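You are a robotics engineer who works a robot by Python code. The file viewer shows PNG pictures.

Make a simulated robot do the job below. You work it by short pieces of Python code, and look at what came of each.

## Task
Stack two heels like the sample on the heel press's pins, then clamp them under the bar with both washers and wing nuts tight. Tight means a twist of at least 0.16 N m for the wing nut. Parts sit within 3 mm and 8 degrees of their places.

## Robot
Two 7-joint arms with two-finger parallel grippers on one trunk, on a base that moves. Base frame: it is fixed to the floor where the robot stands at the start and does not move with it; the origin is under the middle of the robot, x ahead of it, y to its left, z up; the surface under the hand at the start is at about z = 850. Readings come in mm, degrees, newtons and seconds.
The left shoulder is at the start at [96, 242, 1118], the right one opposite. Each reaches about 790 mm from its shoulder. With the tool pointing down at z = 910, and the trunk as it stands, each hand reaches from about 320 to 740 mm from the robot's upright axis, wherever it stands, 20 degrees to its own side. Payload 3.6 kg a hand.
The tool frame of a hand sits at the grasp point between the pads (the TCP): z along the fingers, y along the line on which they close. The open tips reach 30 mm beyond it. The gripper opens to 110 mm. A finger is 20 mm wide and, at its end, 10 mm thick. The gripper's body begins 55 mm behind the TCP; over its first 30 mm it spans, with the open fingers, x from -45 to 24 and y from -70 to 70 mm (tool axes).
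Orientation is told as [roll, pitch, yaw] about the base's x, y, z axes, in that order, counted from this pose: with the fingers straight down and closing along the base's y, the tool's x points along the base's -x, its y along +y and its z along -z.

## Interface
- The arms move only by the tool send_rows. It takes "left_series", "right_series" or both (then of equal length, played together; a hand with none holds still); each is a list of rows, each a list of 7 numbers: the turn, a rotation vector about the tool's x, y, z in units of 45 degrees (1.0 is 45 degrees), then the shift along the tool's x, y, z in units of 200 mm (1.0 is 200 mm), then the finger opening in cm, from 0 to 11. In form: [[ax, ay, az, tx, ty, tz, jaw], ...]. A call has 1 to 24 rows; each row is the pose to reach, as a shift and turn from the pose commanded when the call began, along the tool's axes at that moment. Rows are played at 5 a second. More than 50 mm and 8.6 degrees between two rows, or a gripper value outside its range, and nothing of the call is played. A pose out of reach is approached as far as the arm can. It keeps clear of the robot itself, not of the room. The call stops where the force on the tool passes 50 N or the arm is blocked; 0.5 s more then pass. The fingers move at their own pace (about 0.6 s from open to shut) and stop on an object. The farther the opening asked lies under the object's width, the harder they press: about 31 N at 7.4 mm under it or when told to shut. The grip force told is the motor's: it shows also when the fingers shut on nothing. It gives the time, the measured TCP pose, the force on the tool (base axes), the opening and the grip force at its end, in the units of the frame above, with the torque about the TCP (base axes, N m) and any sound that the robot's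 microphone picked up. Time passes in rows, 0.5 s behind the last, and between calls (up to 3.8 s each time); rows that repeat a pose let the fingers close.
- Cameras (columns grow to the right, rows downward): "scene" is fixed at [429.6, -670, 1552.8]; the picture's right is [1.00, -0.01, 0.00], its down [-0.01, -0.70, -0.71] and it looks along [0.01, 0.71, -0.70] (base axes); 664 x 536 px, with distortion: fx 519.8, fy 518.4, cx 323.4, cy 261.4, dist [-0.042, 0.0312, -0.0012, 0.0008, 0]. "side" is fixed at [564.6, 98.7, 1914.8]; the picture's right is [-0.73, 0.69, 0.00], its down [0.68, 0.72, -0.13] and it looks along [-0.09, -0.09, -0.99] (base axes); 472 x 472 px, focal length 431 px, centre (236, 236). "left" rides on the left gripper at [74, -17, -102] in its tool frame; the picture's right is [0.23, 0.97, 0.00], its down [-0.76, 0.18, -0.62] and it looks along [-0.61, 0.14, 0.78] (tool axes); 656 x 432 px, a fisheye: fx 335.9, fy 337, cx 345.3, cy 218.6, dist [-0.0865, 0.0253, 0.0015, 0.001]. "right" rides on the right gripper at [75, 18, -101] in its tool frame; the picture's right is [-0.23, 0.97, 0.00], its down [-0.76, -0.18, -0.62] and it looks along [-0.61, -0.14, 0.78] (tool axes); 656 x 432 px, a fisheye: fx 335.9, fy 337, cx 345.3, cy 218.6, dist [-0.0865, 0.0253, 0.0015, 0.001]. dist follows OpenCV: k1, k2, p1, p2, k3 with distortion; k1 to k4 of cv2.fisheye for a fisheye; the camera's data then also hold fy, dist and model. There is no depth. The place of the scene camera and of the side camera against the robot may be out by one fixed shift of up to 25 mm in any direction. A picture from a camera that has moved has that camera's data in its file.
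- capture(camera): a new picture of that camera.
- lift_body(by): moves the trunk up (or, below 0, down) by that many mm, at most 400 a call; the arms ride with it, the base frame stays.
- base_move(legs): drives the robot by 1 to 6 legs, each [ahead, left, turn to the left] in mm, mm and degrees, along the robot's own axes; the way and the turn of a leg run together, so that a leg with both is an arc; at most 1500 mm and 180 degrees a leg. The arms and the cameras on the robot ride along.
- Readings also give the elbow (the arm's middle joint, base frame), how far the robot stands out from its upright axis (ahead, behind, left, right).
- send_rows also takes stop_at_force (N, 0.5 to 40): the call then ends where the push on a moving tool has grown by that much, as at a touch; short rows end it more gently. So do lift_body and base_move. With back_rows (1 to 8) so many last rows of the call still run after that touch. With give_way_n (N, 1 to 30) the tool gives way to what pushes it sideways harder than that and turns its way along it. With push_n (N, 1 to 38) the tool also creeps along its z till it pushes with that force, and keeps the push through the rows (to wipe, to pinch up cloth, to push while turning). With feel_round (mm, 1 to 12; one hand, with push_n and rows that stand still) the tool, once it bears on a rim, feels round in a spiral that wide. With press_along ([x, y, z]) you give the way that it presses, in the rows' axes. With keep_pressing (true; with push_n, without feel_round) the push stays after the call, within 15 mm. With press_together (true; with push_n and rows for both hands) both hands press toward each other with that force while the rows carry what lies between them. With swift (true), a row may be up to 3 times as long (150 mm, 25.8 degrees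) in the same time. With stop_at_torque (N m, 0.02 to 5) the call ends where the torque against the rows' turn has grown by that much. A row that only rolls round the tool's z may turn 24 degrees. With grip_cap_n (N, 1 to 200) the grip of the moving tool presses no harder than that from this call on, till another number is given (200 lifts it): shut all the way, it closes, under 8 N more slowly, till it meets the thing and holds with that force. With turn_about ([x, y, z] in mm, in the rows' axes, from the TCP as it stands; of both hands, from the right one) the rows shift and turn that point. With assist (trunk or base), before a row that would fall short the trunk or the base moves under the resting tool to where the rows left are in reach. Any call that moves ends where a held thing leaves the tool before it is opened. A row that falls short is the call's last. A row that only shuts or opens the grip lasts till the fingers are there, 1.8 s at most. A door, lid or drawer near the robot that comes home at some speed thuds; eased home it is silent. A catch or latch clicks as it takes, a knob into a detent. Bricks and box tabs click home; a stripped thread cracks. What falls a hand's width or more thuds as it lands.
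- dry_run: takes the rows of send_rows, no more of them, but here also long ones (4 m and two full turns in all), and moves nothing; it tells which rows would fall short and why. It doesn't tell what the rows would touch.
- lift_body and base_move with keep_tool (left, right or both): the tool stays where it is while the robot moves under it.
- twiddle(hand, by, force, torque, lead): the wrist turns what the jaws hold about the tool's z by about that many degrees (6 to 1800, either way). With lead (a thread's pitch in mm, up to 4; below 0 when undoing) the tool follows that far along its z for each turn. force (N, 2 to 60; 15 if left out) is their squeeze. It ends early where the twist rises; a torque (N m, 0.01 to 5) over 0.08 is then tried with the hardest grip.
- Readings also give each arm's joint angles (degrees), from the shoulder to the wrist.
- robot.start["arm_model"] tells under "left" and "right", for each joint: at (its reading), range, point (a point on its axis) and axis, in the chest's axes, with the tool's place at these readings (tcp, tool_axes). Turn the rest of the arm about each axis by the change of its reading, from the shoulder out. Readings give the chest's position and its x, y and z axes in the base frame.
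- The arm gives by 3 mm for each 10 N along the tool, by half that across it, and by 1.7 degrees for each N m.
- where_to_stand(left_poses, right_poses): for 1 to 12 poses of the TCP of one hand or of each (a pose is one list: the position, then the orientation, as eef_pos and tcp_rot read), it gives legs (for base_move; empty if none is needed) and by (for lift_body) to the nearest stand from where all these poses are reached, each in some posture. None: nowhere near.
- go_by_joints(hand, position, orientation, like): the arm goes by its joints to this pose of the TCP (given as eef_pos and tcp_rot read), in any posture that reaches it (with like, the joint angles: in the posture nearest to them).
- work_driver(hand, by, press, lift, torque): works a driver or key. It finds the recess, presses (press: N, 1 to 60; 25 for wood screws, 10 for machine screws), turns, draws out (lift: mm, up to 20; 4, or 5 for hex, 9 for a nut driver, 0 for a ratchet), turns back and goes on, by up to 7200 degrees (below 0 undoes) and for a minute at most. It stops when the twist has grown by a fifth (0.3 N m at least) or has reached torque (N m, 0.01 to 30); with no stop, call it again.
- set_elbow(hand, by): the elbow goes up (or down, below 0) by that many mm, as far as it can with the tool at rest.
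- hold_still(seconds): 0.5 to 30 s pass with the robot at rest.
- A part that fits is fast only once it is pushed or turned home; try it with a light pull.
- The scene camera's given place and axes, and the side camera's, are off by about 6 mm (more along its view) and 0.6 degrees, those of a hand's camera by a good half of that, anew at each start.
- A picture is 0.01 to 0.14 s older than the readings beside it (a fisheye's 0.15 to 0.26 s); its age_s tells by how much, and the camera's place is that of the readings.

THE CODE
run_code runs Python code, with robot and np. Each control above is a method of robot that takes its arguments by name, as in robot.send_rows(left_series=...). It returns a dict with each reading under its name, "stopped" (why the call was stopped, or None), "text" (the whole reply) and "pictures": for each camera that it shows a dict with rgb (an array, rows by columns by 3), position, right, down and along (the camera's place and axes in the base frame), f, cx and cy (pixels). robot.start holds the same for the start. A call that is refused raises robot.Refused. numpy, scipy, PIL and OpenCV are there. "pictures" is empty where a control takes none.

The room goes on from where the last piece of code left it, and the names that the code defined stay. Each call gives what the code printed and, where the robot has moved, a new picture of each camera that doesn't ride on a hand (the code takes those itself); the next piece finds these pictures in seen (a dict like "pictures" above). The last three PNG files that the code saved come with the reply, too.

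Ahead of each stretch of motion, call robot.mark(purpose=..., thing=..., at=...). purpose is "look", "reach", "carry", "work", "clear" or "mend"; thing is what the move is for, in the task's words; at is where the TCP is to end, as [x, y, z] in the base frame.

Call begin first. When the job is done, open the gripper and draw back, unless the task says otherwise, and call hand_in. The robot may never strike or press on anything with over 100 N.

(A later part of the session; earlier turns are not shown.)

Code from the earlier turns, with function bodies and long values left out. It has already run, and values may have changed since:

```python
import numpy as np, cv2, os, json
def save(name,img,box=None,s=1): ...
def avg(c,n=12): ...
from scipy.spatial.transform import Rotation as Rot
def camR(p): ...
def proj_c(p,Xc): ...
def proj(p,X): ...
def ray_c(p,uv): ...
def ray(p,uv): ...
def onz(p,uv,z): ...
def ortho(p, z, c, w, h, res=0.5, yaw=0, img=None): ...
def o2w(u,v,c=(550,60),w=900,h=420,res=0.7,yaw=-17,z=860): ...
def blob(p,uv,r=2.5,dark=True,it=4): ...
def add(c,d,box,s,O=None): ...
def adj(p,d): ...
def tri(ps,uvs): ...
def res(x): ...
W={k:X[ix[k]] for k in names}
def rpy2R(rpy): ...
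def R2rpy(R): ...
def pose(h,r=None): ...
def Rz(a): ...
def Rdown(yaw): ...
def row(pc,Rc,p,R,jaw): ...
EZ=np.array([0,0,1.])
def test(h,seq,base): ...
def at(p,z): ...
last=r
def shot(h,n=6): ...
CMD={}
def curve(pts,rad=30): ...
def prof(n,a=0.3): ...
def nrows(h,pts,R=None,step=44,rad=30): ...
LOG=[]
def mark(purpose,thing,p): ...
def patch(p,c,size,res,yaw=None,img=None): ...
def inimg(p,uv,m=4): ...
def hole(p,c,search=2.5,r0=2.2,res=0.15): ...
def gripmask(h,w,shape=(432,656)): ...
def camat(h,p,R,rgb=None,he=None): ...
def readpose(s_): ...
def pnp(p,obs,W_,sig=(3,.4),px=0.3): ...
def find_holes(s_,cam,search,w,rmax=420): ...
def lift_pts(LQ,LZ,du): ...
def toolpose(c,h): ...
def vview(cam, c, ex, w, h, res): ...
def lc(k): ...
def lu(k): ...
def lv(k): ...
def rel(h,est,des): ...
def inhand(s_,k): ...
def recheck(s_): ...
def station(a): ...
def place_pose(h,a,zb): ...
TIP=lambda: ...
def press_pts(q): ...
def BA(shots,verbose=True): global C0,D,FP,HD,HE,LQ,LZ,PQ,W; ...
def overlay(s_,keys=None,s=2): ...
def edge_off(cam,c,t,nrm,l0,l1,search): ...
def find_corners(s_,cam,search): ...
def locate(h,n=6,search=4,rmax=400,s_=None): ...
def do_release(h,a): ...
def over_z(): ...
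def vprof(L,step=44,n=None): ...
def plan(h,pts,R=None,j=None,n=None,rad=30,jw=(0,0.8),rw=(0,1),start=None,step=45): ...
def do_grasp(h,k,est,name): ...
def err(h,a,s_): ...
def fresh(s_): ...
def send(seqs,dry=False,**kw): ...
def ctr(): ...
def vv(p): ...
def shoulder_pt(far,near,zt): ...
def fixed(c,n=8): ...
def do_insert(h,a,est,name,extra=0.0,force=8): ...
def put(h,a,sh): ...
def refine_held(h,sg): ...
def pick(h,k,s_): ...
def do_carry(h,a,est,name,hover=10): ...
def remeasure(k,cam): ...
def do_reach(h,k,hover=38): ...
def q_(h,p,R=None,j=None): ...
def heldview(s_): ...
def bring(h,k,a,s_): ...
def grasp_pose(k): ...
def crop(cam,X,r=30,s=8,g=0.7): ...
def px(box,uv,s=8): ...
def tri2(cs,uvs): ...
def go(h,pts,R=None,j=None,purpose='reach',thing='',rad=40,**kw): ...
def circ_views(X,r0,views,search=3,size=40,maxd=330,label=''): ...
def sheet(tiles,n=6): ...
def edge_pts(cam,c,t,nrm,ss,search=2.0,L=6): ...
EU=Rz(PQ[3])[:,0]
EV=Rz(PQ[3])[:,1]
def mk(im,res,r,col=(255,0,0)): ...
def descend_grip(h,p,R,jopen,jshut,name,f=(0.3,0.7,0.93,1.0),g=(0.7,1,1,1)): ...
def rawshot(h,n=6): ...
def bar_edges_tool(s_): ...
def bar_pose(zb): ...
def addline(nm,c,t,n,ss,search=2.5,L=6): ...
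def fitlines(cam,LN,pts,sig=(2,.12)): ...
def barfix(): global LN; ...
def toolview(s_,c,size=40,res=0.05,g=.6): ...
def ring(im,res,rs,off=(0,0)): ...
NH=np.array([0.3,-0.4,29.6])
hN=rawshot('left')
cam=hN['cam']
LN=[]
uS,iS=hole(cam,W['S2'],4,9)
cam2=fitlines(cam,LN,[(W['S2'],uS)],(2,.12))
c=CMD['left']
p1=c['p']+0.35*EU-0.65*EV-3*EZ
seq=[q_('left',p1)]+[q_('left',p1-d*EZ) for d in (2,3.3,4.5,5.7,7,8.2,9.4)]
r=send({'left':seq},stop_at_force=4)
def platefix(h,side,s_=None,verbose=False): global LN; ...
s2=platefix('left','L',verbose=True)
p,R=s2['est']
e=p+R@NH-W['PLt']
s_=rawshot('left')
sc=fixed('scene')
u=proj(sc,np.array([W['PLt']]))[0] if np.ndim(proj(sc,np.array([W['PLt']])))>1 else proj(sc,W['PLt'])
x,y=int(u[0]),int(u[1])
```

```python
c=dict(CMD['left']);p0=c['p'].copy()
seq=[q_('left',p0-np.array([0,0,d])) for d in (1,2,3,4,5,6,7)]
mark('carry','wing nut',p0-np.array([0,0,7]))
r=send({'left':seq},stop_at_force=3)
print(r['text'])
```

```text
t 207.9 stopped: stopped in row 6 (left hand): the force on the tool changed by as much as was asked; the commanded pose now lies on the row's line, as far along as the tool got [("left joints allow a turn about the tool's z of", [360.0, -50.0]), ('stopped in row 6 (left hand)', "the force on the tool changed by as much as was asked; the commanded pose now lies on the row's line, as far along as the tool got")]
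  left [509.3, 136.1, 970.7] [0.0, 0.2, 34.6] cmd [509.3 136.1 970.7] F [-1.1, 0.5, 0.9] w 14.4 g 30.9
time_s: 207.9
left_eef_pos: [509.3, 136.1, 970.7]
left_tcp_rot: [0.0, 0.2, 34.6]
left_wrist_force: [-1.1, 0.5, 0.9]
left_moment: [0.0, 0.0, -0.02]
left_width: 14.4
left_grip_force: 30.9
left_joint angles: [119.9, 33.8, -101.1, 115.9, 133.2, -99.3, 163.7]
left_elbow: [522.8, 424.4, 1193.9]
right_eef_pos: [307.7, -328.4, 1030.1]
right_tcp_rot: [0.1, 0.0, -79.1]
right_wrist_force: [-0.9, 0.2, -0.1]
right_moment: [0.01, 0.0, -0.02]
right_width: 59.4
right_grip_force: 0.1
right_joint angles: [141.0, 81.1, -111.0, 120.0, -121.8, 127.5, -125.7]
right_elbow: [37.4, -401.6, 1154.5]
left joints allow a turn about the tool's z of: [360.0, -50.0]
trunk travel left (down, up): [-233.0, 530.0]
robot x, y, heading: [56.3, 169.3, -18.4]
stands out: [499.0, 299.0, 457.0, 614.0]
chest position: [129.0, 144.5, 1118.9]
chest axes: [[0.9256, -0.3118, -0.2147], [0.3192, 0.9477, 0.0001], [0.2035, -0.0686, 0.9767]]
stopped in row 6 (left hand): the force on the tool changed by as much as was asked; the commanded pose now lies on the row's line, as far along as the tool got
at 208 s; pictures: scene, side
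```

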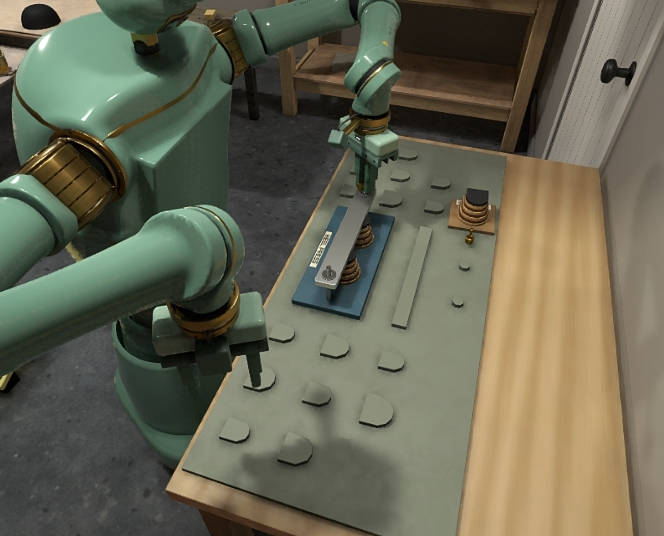

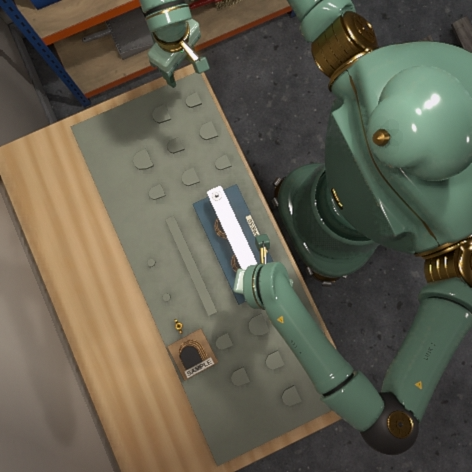

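```python
s1=rawshot('left')
print(s1['est'][0],R2rpy(s1['est'][1]))
a=np.clip(s_['pic']['rgb'],0,255).astype(np.uint8);b=np.clip(s1['pic']['rgb'],0,255).astype(np.uint8)
g=lambda im:(255*(im/255.)**.6).astype(np.uint8)
save('l.png',np.hstack([g(a[110:240,290:410]),g(b[110:240,290:410])]),s=6)
sc1=fixed('scene')
save('sc.png',np.hstack([g(np.clip(sc['rgb'],0,255)[y-30:y+30,x-30:x+30]),g(np.clip(sc1['rgb'],0,255)[y-30:y+30,x-30:x+30])]),s=12)
try:
    f=platefix('left','L',verbose=True);print(f['est'][0],R2rpy(f['est'][1]))
except Exception as e: print(e)
```

```text
[509.12254897 136.70072552 971.4407426 ] [-6.74257656e-04  1.69379316e-01  3.46675395e+01]
far [(95, 0.73), (110, 0.71), (125, 0.59)]
near [(65, -0.04), (80, -0.1), (95, -0.01), (110, -0.0), (125, -0.04)]
end [(-55, 0.34), (-45, 0.31), (-35, 0.32), (-25, 0.31)]
fit [-0.21  0.35 -1.14 -0.04 -0.05  0.05] 1.0
[508.95479886 137.02952563 970.3153568 ] [-0.05849543  0.14743937 34.71484563]
at 208 s; pictures: l.png, sc.png
```

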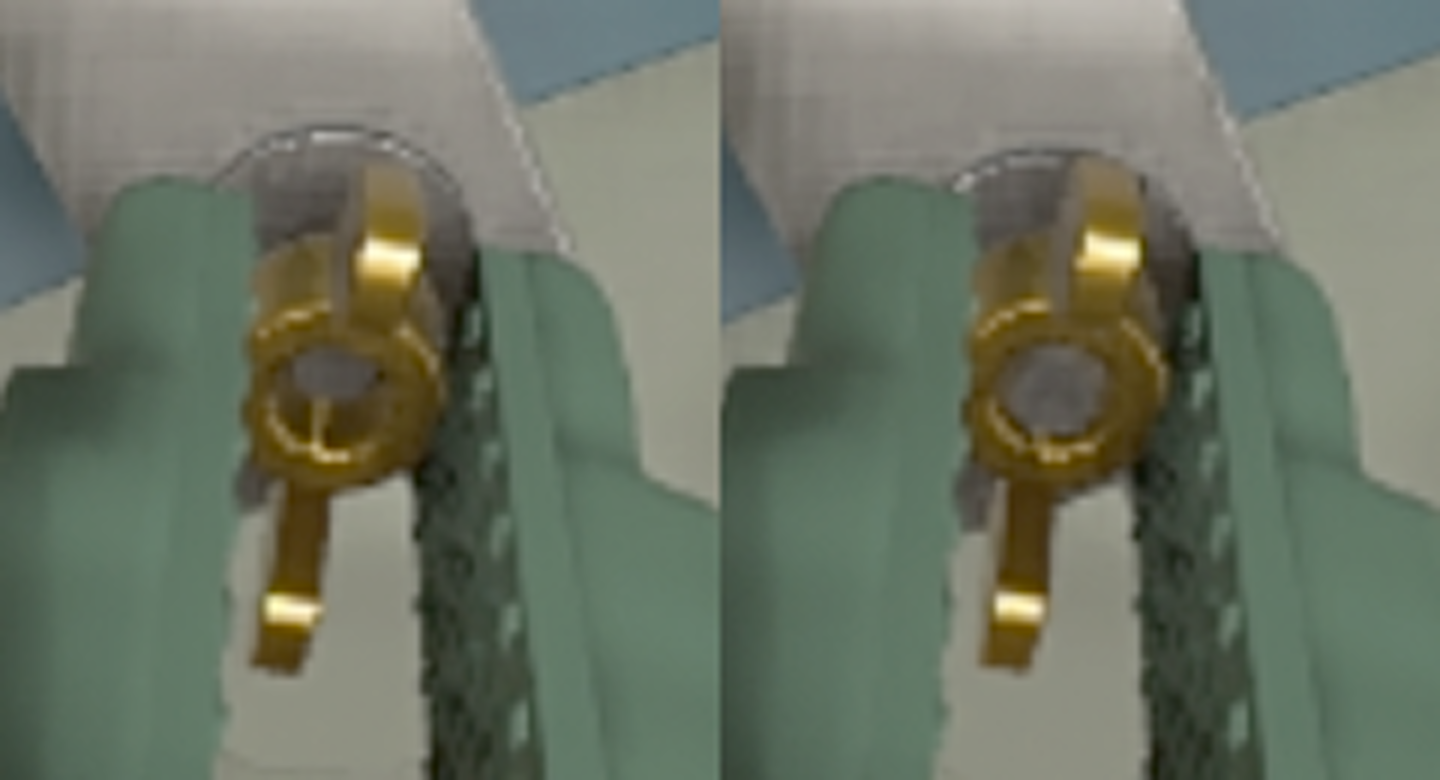

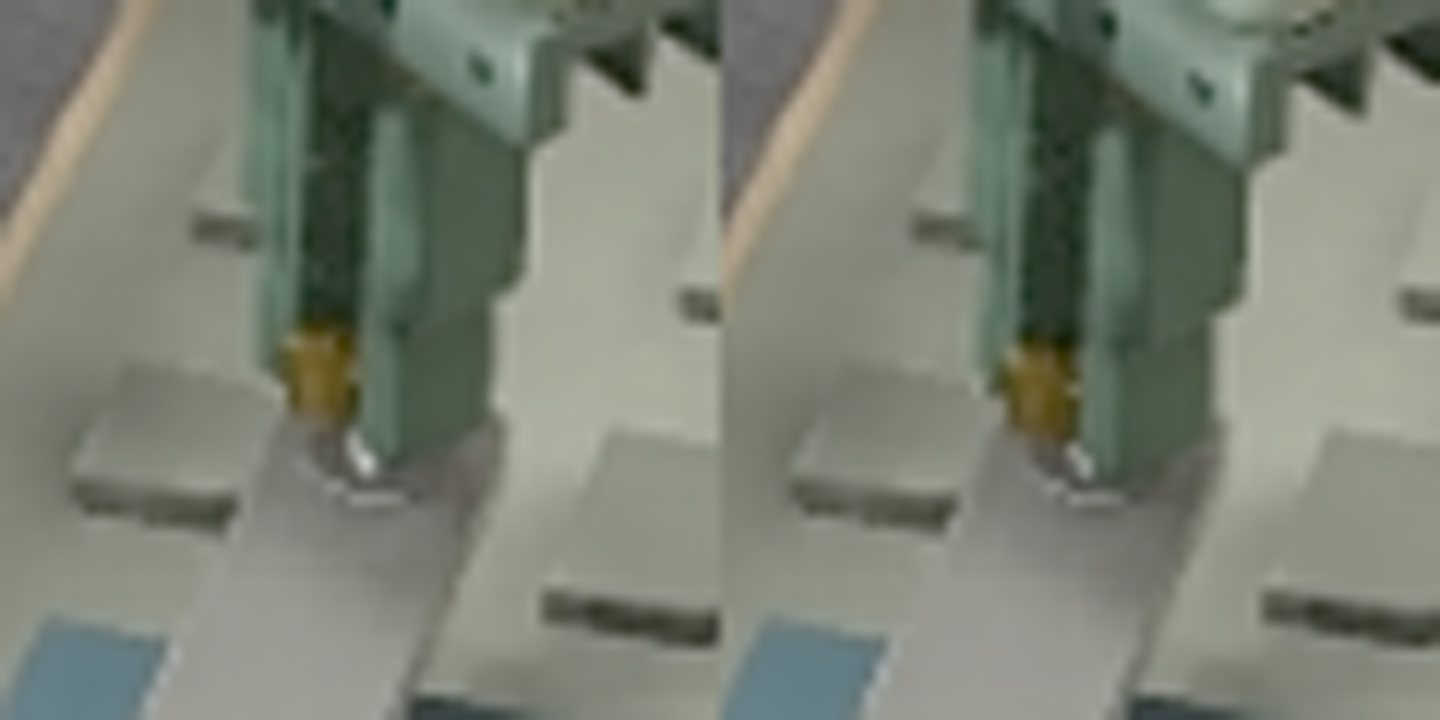

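```python
CMD['left']['p']=np.array([508.14,135.15,969.5])
def rolls(deg,step=23.8):
    n=int(np.ceil(abs(deg)/step))+1
    w=np.ones(n);w[0]=w[-1]=.5
    a=np.cumsum(w)/w.sum()*deg
    return a
def report(r,h='left'):
    print('t',r['time_s'],'stopped:',r['stopped'])
    print(' ',r[h+'_eef_pos'],r[h+'_tcp_rot'],'F',r[h+'_wrist_force'],'M',r[h+'_moment'],'w',r[h+'_width'],'g',r[h+'_grip_force'],'j7',r[h+'_joint angles'][6],[ (k,r[k]) for k in r if k not in robot.start and k not in('pictures',)])
def raw(rows,**kw):
    global last
    r=robot.send_rows(left_series=rows,**kw);last=r;report(r)
    if not r['stopped']:
        c=CMD['left'];e=np.array(rows[-1],float)
        CMD['left']=dict(p=c['p']+c['R']@e[3:6]*200,R=c['R']@Rot.from_rotvec(np.radians(e[:3]*45)).as_matrix(),j=e[6]*10)
    LOG.append((r,{h:dict(CMD[h]) for h in CMD}))
    return r
rows=[[0,0,a/45,0,0,0,0.4] for a in rolls(355)]
print(len(rows),robot.dry_run(left_series=rows)['text'][:400])
```

```text
16 every row is in reach
at 208 s; pictures: scene, side
```

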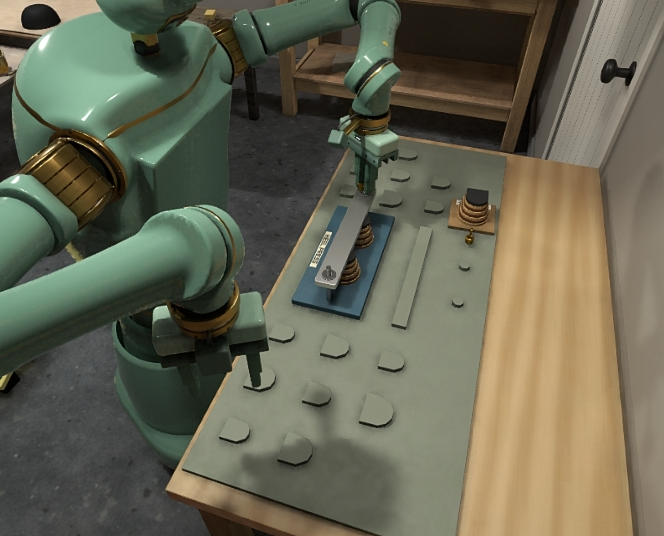

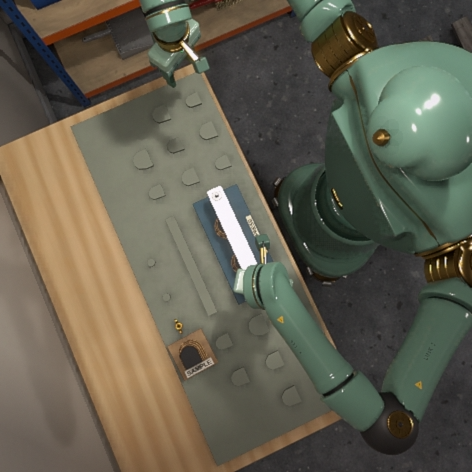

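```python
rows=[[0,0,a/45,0,0,0,0.4] for a in rolls(360)]
print(len(rows),robot.dry_run(left_series=rows)['text'][:400])
mark('work','wing nut',[509,136,969])
r=raw(rows,push_n=4,stop_at_torque=0.15)
print(r['text'])
s2=rawshot('left')
c_=np.clip(s2['pic']['rgb'],0,255).astype(np.uint8)
save('l.png',np.hstack([g(b[110:240,290:410]),g(c_[110:240,290:410])]),s=6)
```

```text
17 every row is in reach
t 211.7 stopped: None
  [509.8, 136.5, 970.6] [-0.1, 0.0, 34.9] F [2.2, 1.8, 0.8] M [-0.01, -0.11, -0.06] w 14.2 g 30.7 j7 -149.9 [("left joints allow a turn about the tool's z of", [20.0, -360.0])]
time_s: 211.7
left_eef_pos: [509.8, 136.5, 970.6]
left_tcp_rot: [-0.1, 0.0, 34.9]
left_wrist_force: [2.2, 1.8, 0.8]
left_moment: [-0.01, -0.11, -0.06]
left_width: 14.2
left_grip_force: 30.7
left_joint angles: [81.6, 27.3, -56.8, 116.0, 157.5, -165.0, -149.9]
left_elbow: [527.2, 394.9, 1025.4]
right_eef_pos: [308.0, -328.3, 1029.9]
right_tcp_rot: [0.1, 0.1, -79.1]
right_wrist_force: [0.2, 0.1, 0.3]
right_moment: [-0.01, -0.02, 0.0]
right_width: 59.4
right_grip_force: 0.1
right_joint angles: [141.0, 81.1, -111.0, 120.0, -121.8, 127.5, -125.7]
right_elbow: [37.4, -401.6, 1154.5]
left joints allow a turn about the tool's z of: [20.0, -360.0]
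trunk travel left (down, up): [-233.0, 530.0]
robot x, y, heading: [56.3, 169.3, -18.4]
stands out: [499.0, 299.0, 435.0, 614.0]
chest position: [129.4, 144.5, 1118.8]
chest axes: [[0.9255, -0.3118, -0.2151], [0.3193, 0.9477, 0.0], [0.2038, -0.0686, 0.9766]]
at 212 s; pictures: scene, side, l.png
```

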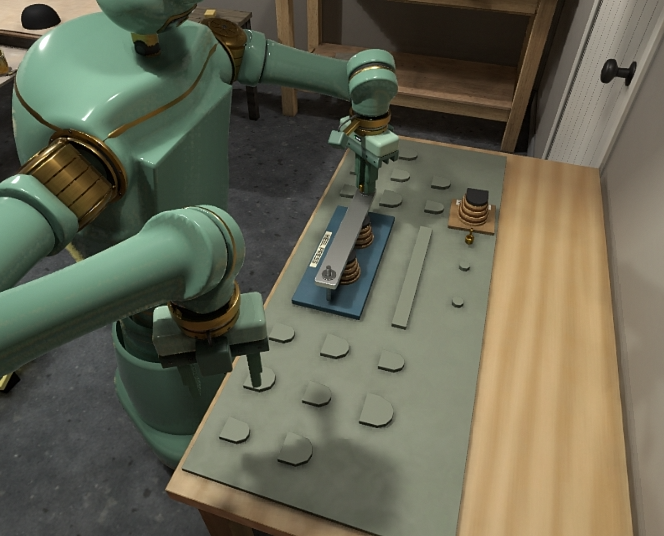

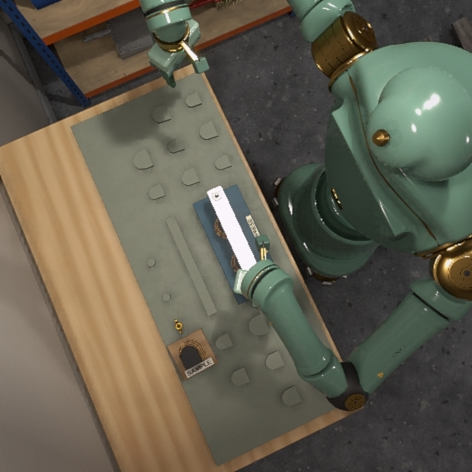

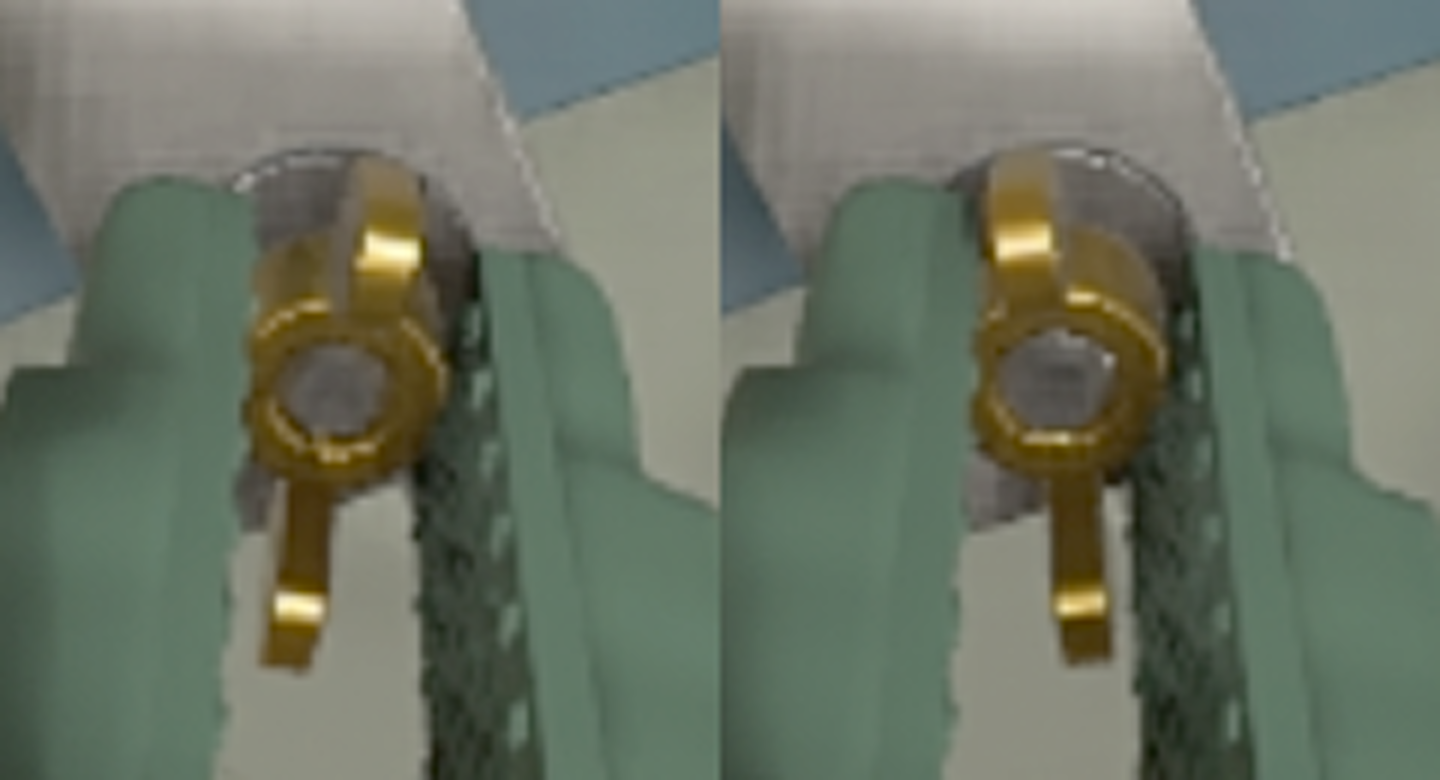

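```python
ims=[]
for s in (s1,s2):
    ims.append(np.vstack([toolview(s,[0,0,z],50,0.1) for z in (10,19.2)]))
im=np.hstack(ims).copy()
for x0 in (250,750):
    cv2.line(im,(x0,0),(x0,1000),(255,0,0),1)
for y0 in (250,750):
    cv2.line(im,(0,y0),(1000,y0),(255,0,0),1)
save('tv.png',im)
f=platefix('left','L',verbose=True);print(f['est'][0],R2rpy(f['est'][1]))
```

```text
far [(95, 1.05), (110, 1.28), (125, 1.6)]
near [(65, -0.6), (80, -0.27), (95, -0.05), (110, 0.27), (125, 0.51)]
end [(-55, 1.34), (-45, 1.42), (-35, 1.15), (-25, 0.91)]
fit [ 0.28 -0.27 -1.79 -0.03 -0.03  0.91] 7.6
[509.25727178 137.54327362 968.85895681] [-0.16019285  0.04594634 35.79213501]
at 212 s; pictures: tv.png
```

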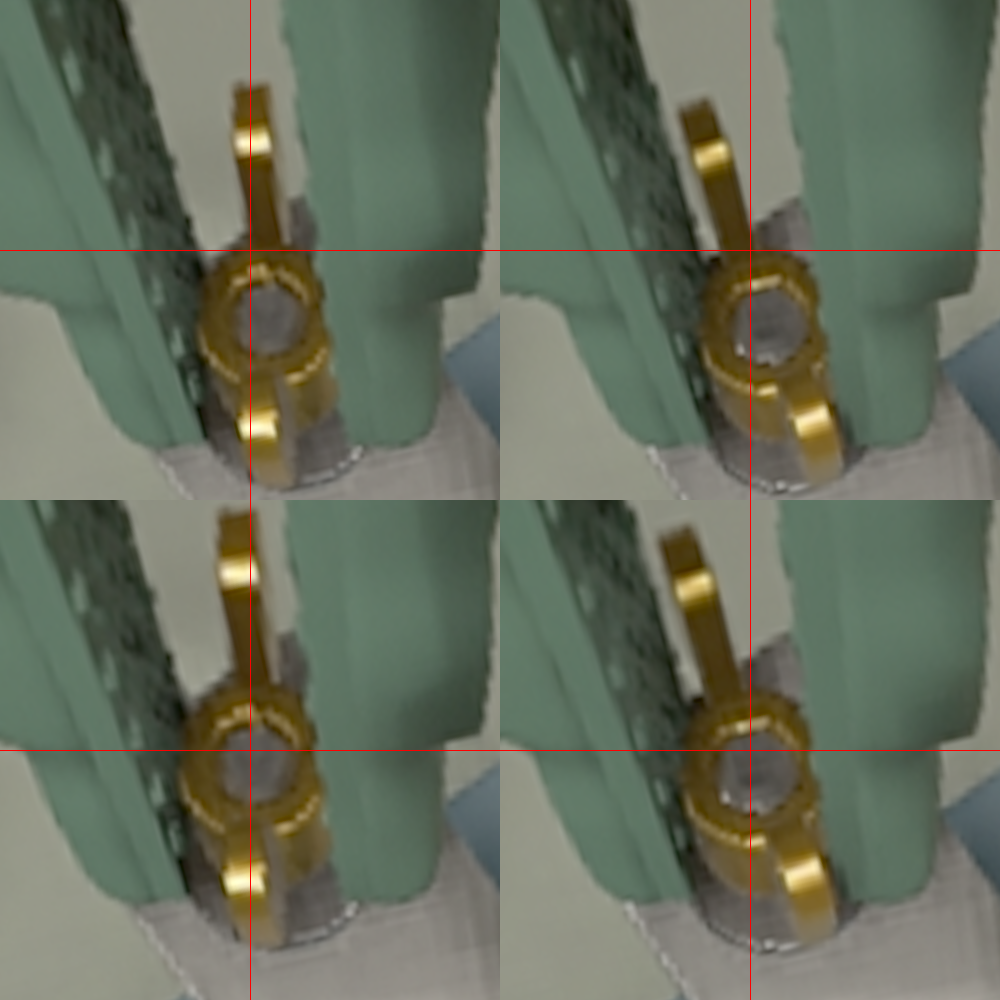

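```python
def back(deg,dz=0,jo=4.7,js=0.7):
    a=rolls(-deg)
    rows=[[0,0,0,0,0,0,jo]]+[[0,0,x/45,0,0,dz*x/a[-1]/200,jo] for x in a]
    rows+=[rows[-1][:6]+[js]]
    t=robot.dry_run(left_series=rows)['text']
    assert 'every row' in t,t
    return raw(rows)
def fwd(deg,lead=1.25,js=0.7,tq=0.15,step=23.8,**kw):
    a=rolls(deg,step)
    rows=[[0,0,x/45,0,0,lead*x/360/200,js] for x in a]
    t=robot.dry_run(left_series=rows)['text']
    assert 'every row' in t,t
    return raw(rows,stop_at_torque=tq,**kw)
def nutview(s,zs=(10,19.2)):
    im=np.vstack([toolview(s,[0,0,z],50,0.1) for z in zs]).copy()
    cv2.line(im,(250,0),(250,im.shape[0]),(255,0,0),1)
    for i in range(len(zs)): cv2.line(im,(0,250+500*i),(500,250+500*i),(255,0,0),1)
    return im
mark('work','wing nut',[509,136,969])
r=back(199)
s3=rawshot('left')
r=fwd(199)
s4=rawshot('left')
save('tv.png',np.hstack([nutview(s) for s in (s2,s3,s4)]))
```

```text
t 215.1 stopped: None
  [508.8, 136.2, 970.1] [0.1, 0.0, -125.9] F [0.8, -0.2, -0.1] M [-0.01, 0.0, 0.04] w 15.0 g 21.8 j7 4.6 [("left joints allow a turn about the tool's z of", [220.0, -210.0])]
t 217.5 stopped: None
  [509.8, 136.6, 969.9] [0.0, -0.2, 34.6] F [3.2, 2.0, 1.3] M [0.09, -0.02, 0.05] w 14.0 g 19.0 j7 -165.8 [("left joints allow a turn about the tool's z of", [20.0, -360.0])]
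at 218 s; pictures: scene, side, tv.png
```

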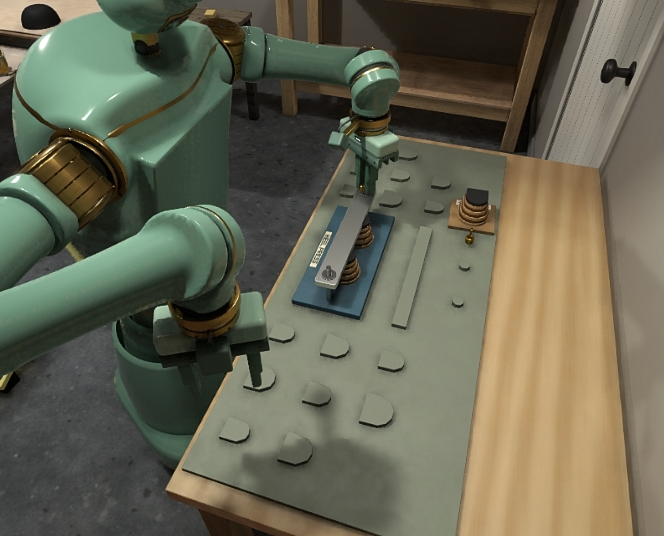

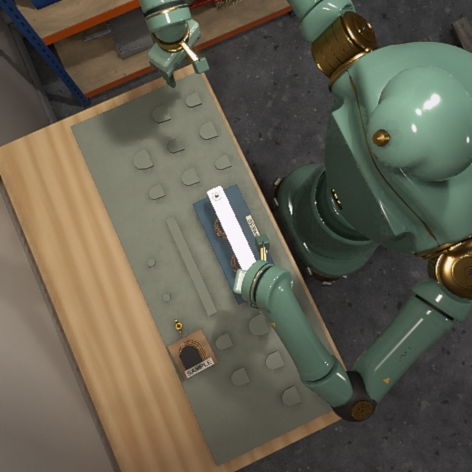

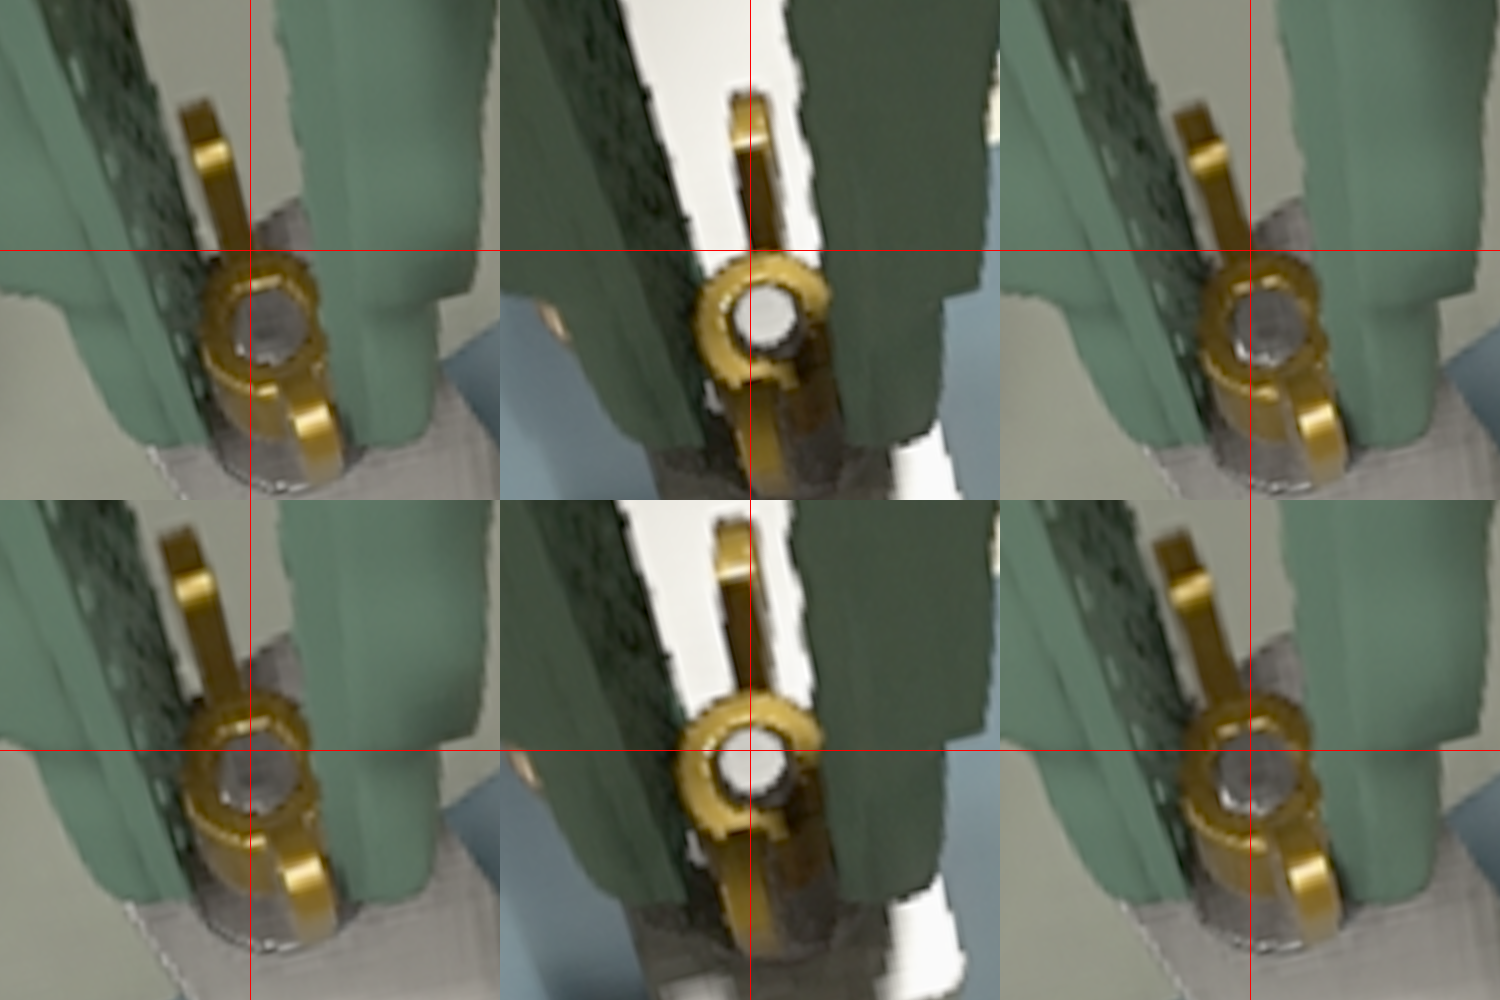

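```python
S=[s3]
mark('work','wing nut',[509,136,969])
for i in range(2):
    r=back(200,dz=-0.3)
    S.append(rawshot('left'))
    r=fwd(200)
    if r['stopped']: break
s5=rawshot('left')
save('tv.png',np.hstack([nutview(s) for s in S+[s5]]))
```

```text
t 221.8 stopped: None
  [509.1, 135.8, 970.0] [-0.1, -0.2, -124.9] F [-0.6, 1.4, 1.9] M [0.05, 0.05, -0.02] w 14.8 g 26.8 j7 2.8 [("left joints allow a turn about the tool's z of", [220.0, -210.0])]
t 224.1 stopped: None
  [509.3, 136.3, 969.7] [-0.1, -0.1, 35.0] F [2.9, -0.3, 1.3] M [0.06, -0.01, 0.07] w 14.0 g 24.7 j7 -166.8 [("left joints allow a turn about the tool's z of", [20.0, -360.0])]
t 227.6 stopped: None
  [508.7, 136.3, 969.7] [0.2, -0.2, -124.9] F [1.7, -0.7, -0.3] M [0.02, -0.02, 0.07] w 14.7 g 27.4 j7 3.3 [("left joints allow a turn about the tool's z of", [220.0, -210.0])]
t 230.0 stopped: None
  [510.0, 136.3, 968.3] [-0.2, -0.1, 34.8] F [3.3, 2.8, 1.6] M [0.09, 0.03, 0.03] w 14.7 g 26.7 j7 -166.3 [("left joints allow a turn about the tool's z of", [20.0, -360.0])]
at 230 s; pictures: scene, side, tv.png
```

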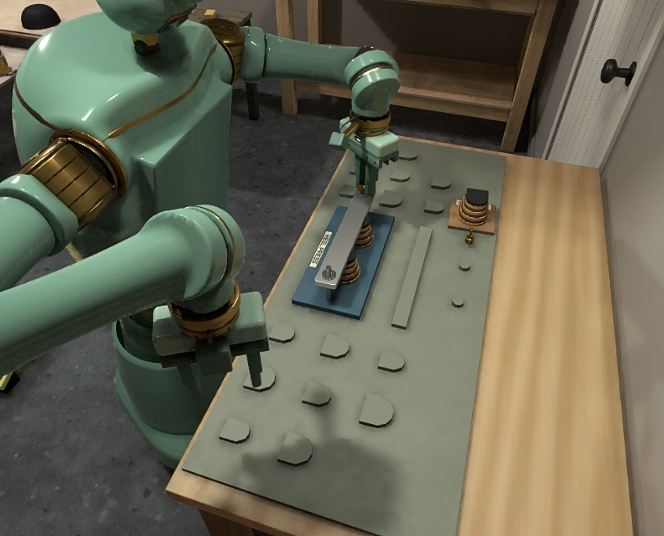

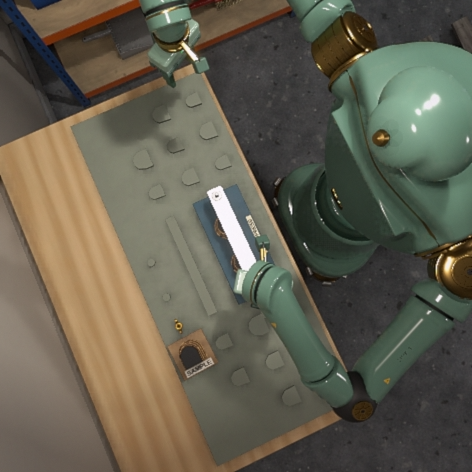

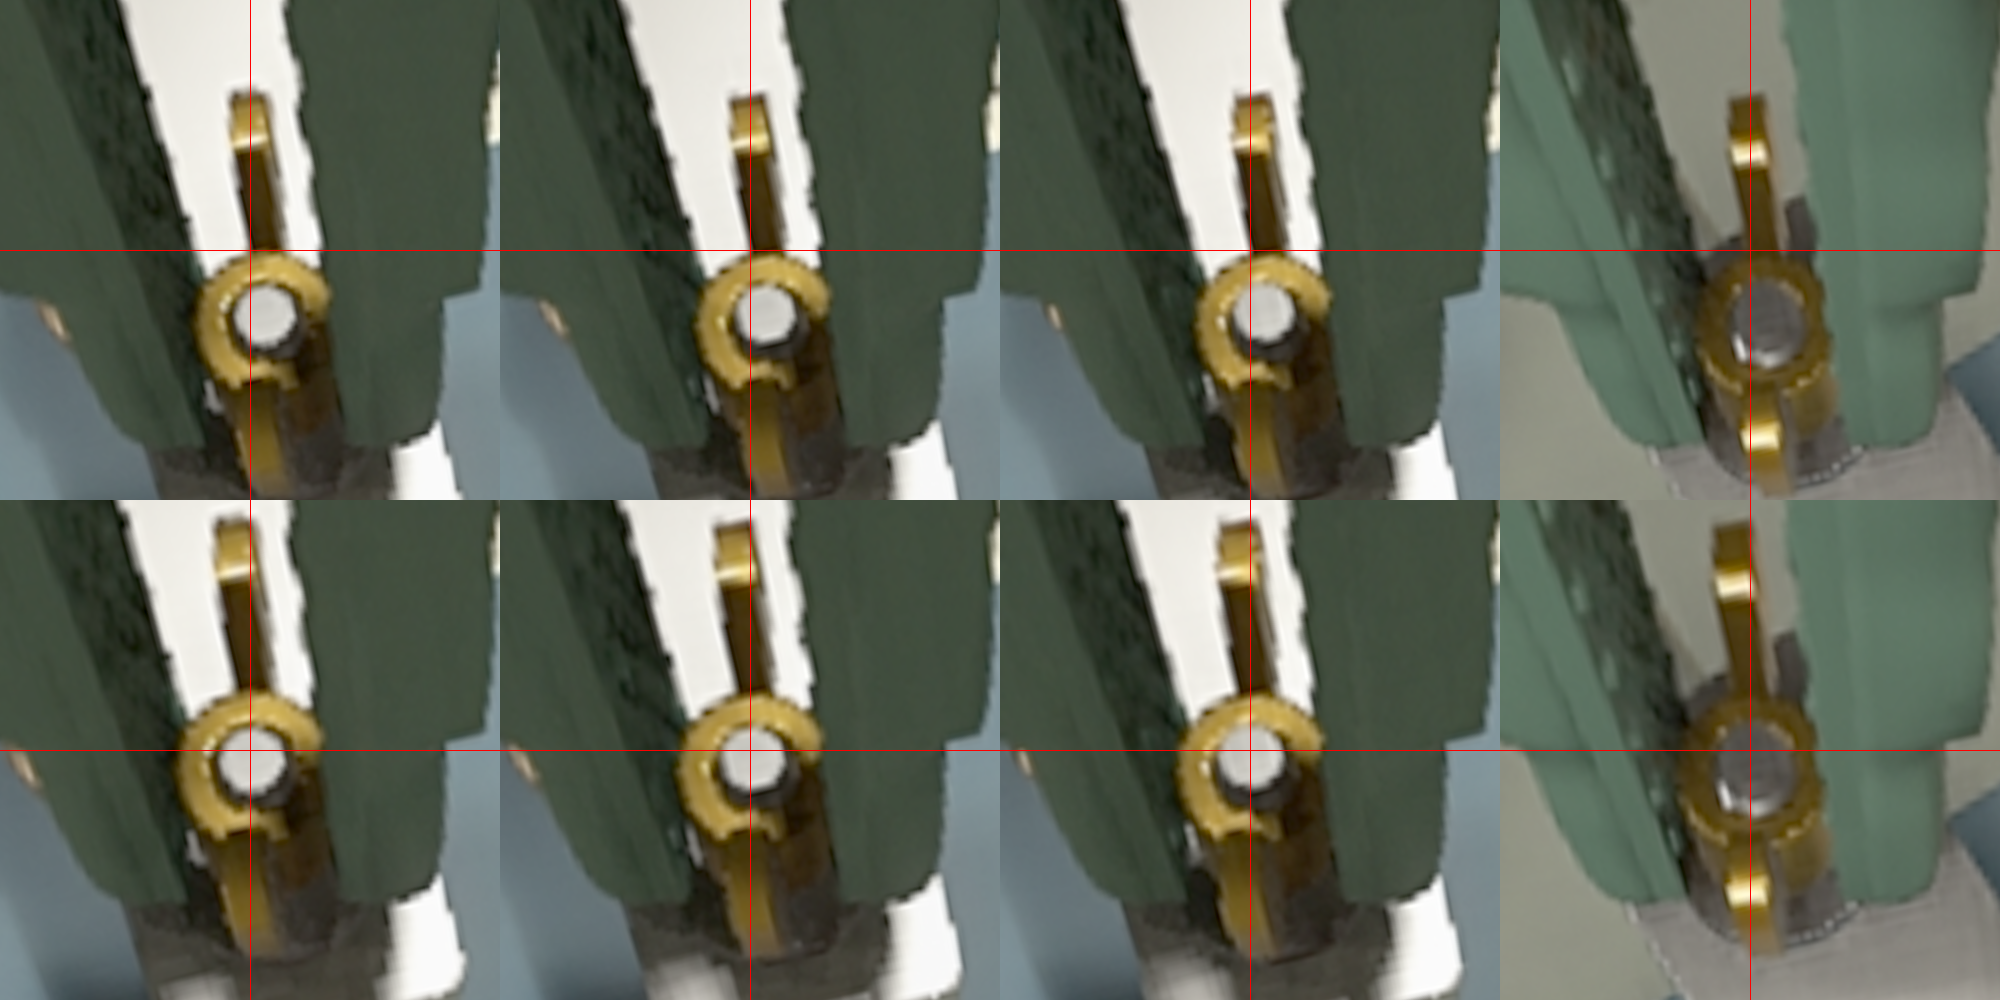

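```python
ims=[toolview(s,[0,0,19.2],26,0.04) for s in S+[s5]]
out=[]
for im in ims[:3]:
    f=im.astype(float);n=im.shape[0];yy,xx=np.mgrid[:n,:n];X=(xx-n/2)*.04;Y=(yy-n/2)*.04
    wh=(f[...,2]>150)&(np.hypot(X,Y-1)<4.6)
    br=(f[...,0]-f[...,2]>70)&(f[...,0]>150)
    # outer edge of hub top along rays
    pts=[]
    for a in np.radians(np.r_[110:250:5,295:335:5]):
        rr=np.arange(4,10,.02);px=n/2+(0+rr*np.cos(a))/.04;py=n/2+(1.5+rr*np.sin(a))/.04
        v=cv2.remap((f[...,0]).astype(np.float32),px[None].astype(np.float32),py[None].astype(np.float32),1)[0]-cv2.remap((f[...,2]).astype(np.float32),px[None].astype(np.float32),py[None].astype(np.float32),1)[0]
        k=np.where(v>0.5*v.max())[0][-1];pts.append([rr[k]*np.cos(a),1.5+rr[k]*np.sin(a)])
    pts=np.array(pts)
    from scipy.optimize import least_squares
    o=least_squares(lambda q:np.hypot(pts[:,0]-q[0],pts[:,1]-q[1])-q[2],[0,1.5,7.3],loss='soft_l1',f_scale=.1).x
    print('post',X[wh].mean().round(2),Y[wh].mean().round(2),'hub',o.round(2),'protr',((o[1]-Y[wh].mean())/.61).round(2))
save('tv.png',np.hstack(ims[::1]),s=0.75)
sc2=fixed('scene')
save('sc.png',np.hstack([g(np.clip(q['rgb'],0,255)[y-20:y+30,x-25:x+25]) for q in (sc,sc1,sc2)]),s=12)
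im=np.hstack([toolview(s5,[0,0,z],40,0.06) for z in (29.6,32.5)]);save('w.png',im)
```

```text
post 0.21 1.03 hub [0.52 2.35 7.98] protr 2.17
post 0.32 0.86 hub [0.65 2.49 7.93] protr 2.68
post 0.07 0.6 hub [0.55 2.59 7.95] protr 3.26
at 230 s; pictures: tv.png, sc.png, w.png
```

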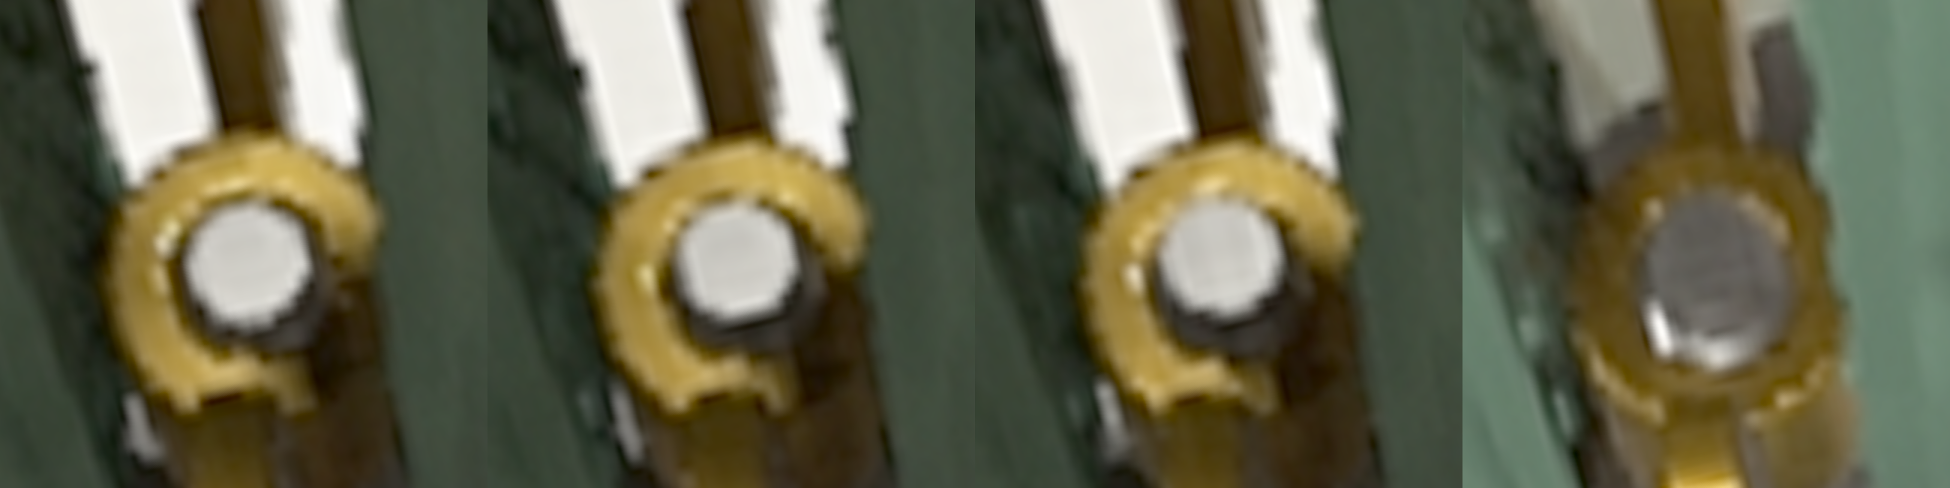

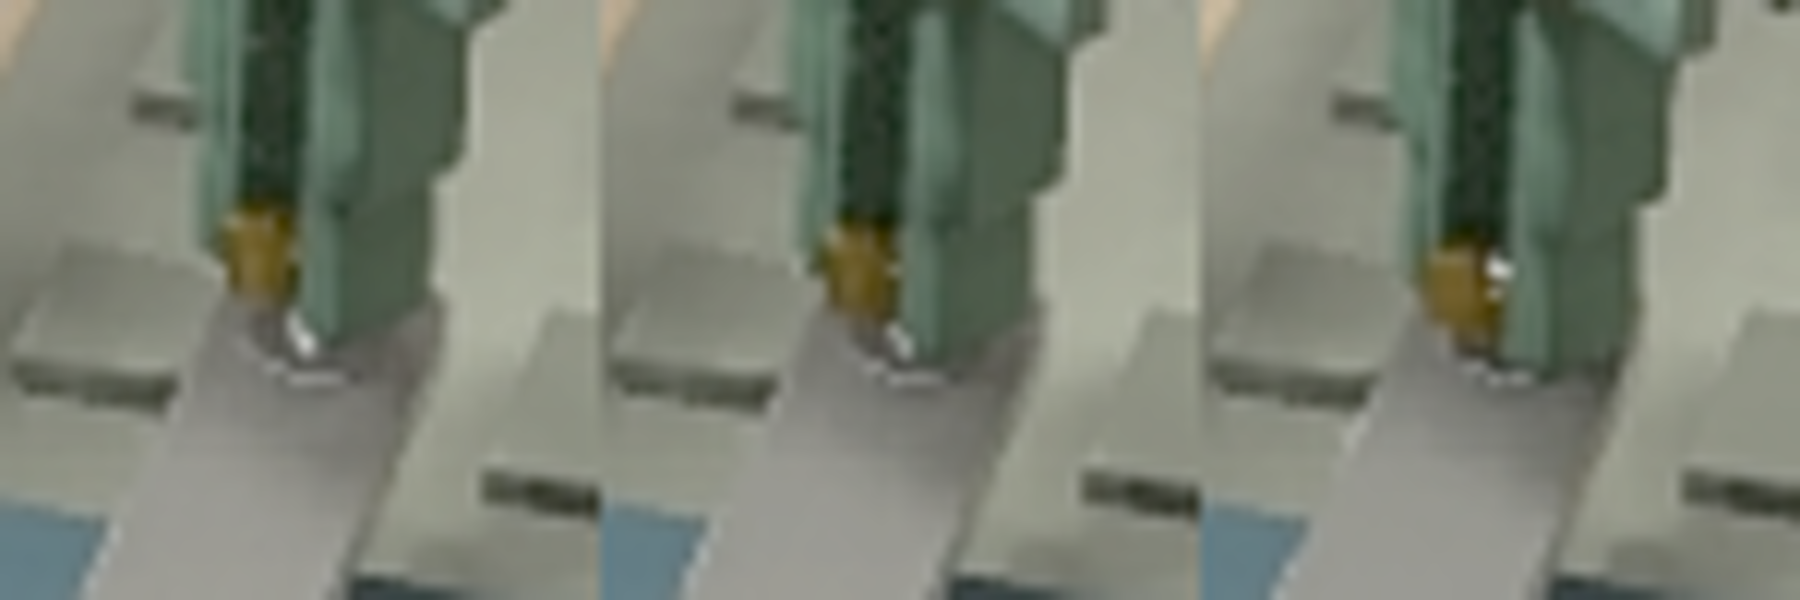

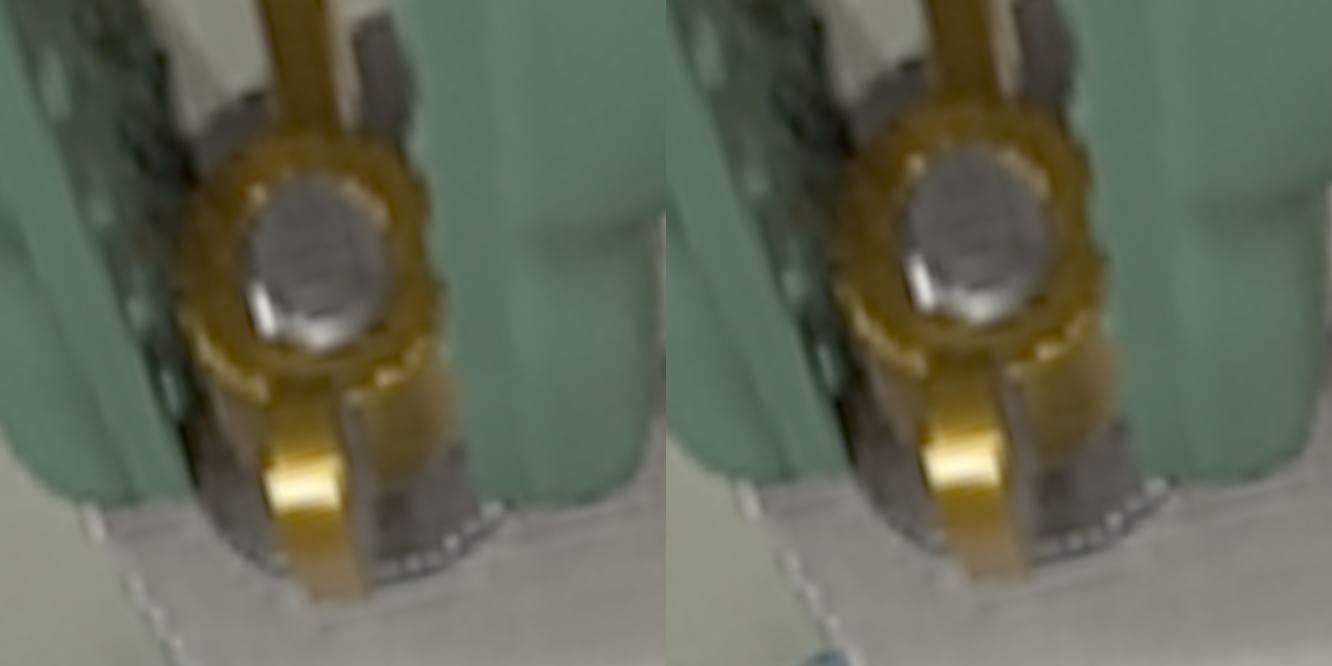

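```python
uR=proj(sc2,np.array([W['PRt']-[0,0,17]]))[0];xr,yr=int(uR[0]),int(uR[1]);print(xr,yr)
def shiftbar(a,b):
    A=cv2.cvtColor(np.clip(a['rgb'],0,255).astype(np.float32),cv2.COLOR_RGB2GRAY);B=cv2.cvtColor(np.clip(b['rgb'],0,255).astype(np.float32),cv2.COLOR_RGB2GRAY)
    sl=(slice(yr+4,yr+20),slice(xr-16,xr+12))
    A=cv2.GaussianBlur(A,(0,0),.8);B=cv2.GaussianBlur(B,(0,0),.8)
    gx=cv2.Sobel(A,cv2.CV_32F,1,0,ksize=1)/2;gy=cv2.Sobel(A,cv2.CV_32F,0,1,ksize=1)/2
    M=np.c_[gx[sl].ravel(),gy[sl].ravel(),A[sl].ravel(),np.ones(A[sl].size)]
    q=np.linalg.lstsq(M,(B-A)[sl].ravel(),rcond=None)[0];return (-q[:2]).round(3)
print('ref',shiftbar(sc,sc2),shiftbar(sc1,sc2))
mark('work','wing nut',[509,136,969])
r=back(180,dz=-1.3);S.append(rawshot('left'))
r=fwd(190);s6=rawshot('left');sc3=fixed('scene');print(shiftbar(sc2,sc3))
save('tv.png',np.hstack([nutview(s) for s in (s5,S[-1],s6)]))
```

```text
328 273
ref [-0.067 -0.019] [-0.068 -0.012]
t 233.6 stopped: None
  [509.6, 135.7, 970.3] [0.1, -0.4, -145.0] F [2.7, -1.9, 2.4] M [0.01, -0.01, 0.05] w 14.8 g 22.7 j7 -15.0 [("left joints allow a turn about the tool's z of", [200.0, -230.0])]
t 235.8 stopped: None
  [509.6, 137.3, 969.7] [-0.5, -0.3, 25.0] F [6.3, -0.3, 4.5] M [0.01, -0.13, 0.05] w 14.3 g 19.4 j7 -172.9 [("left joints allow a turn about the tool's z of", [10.0, -360.0])]
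[0.062 0.028]
at 236 s; pictures: scene, side, tv.png
```

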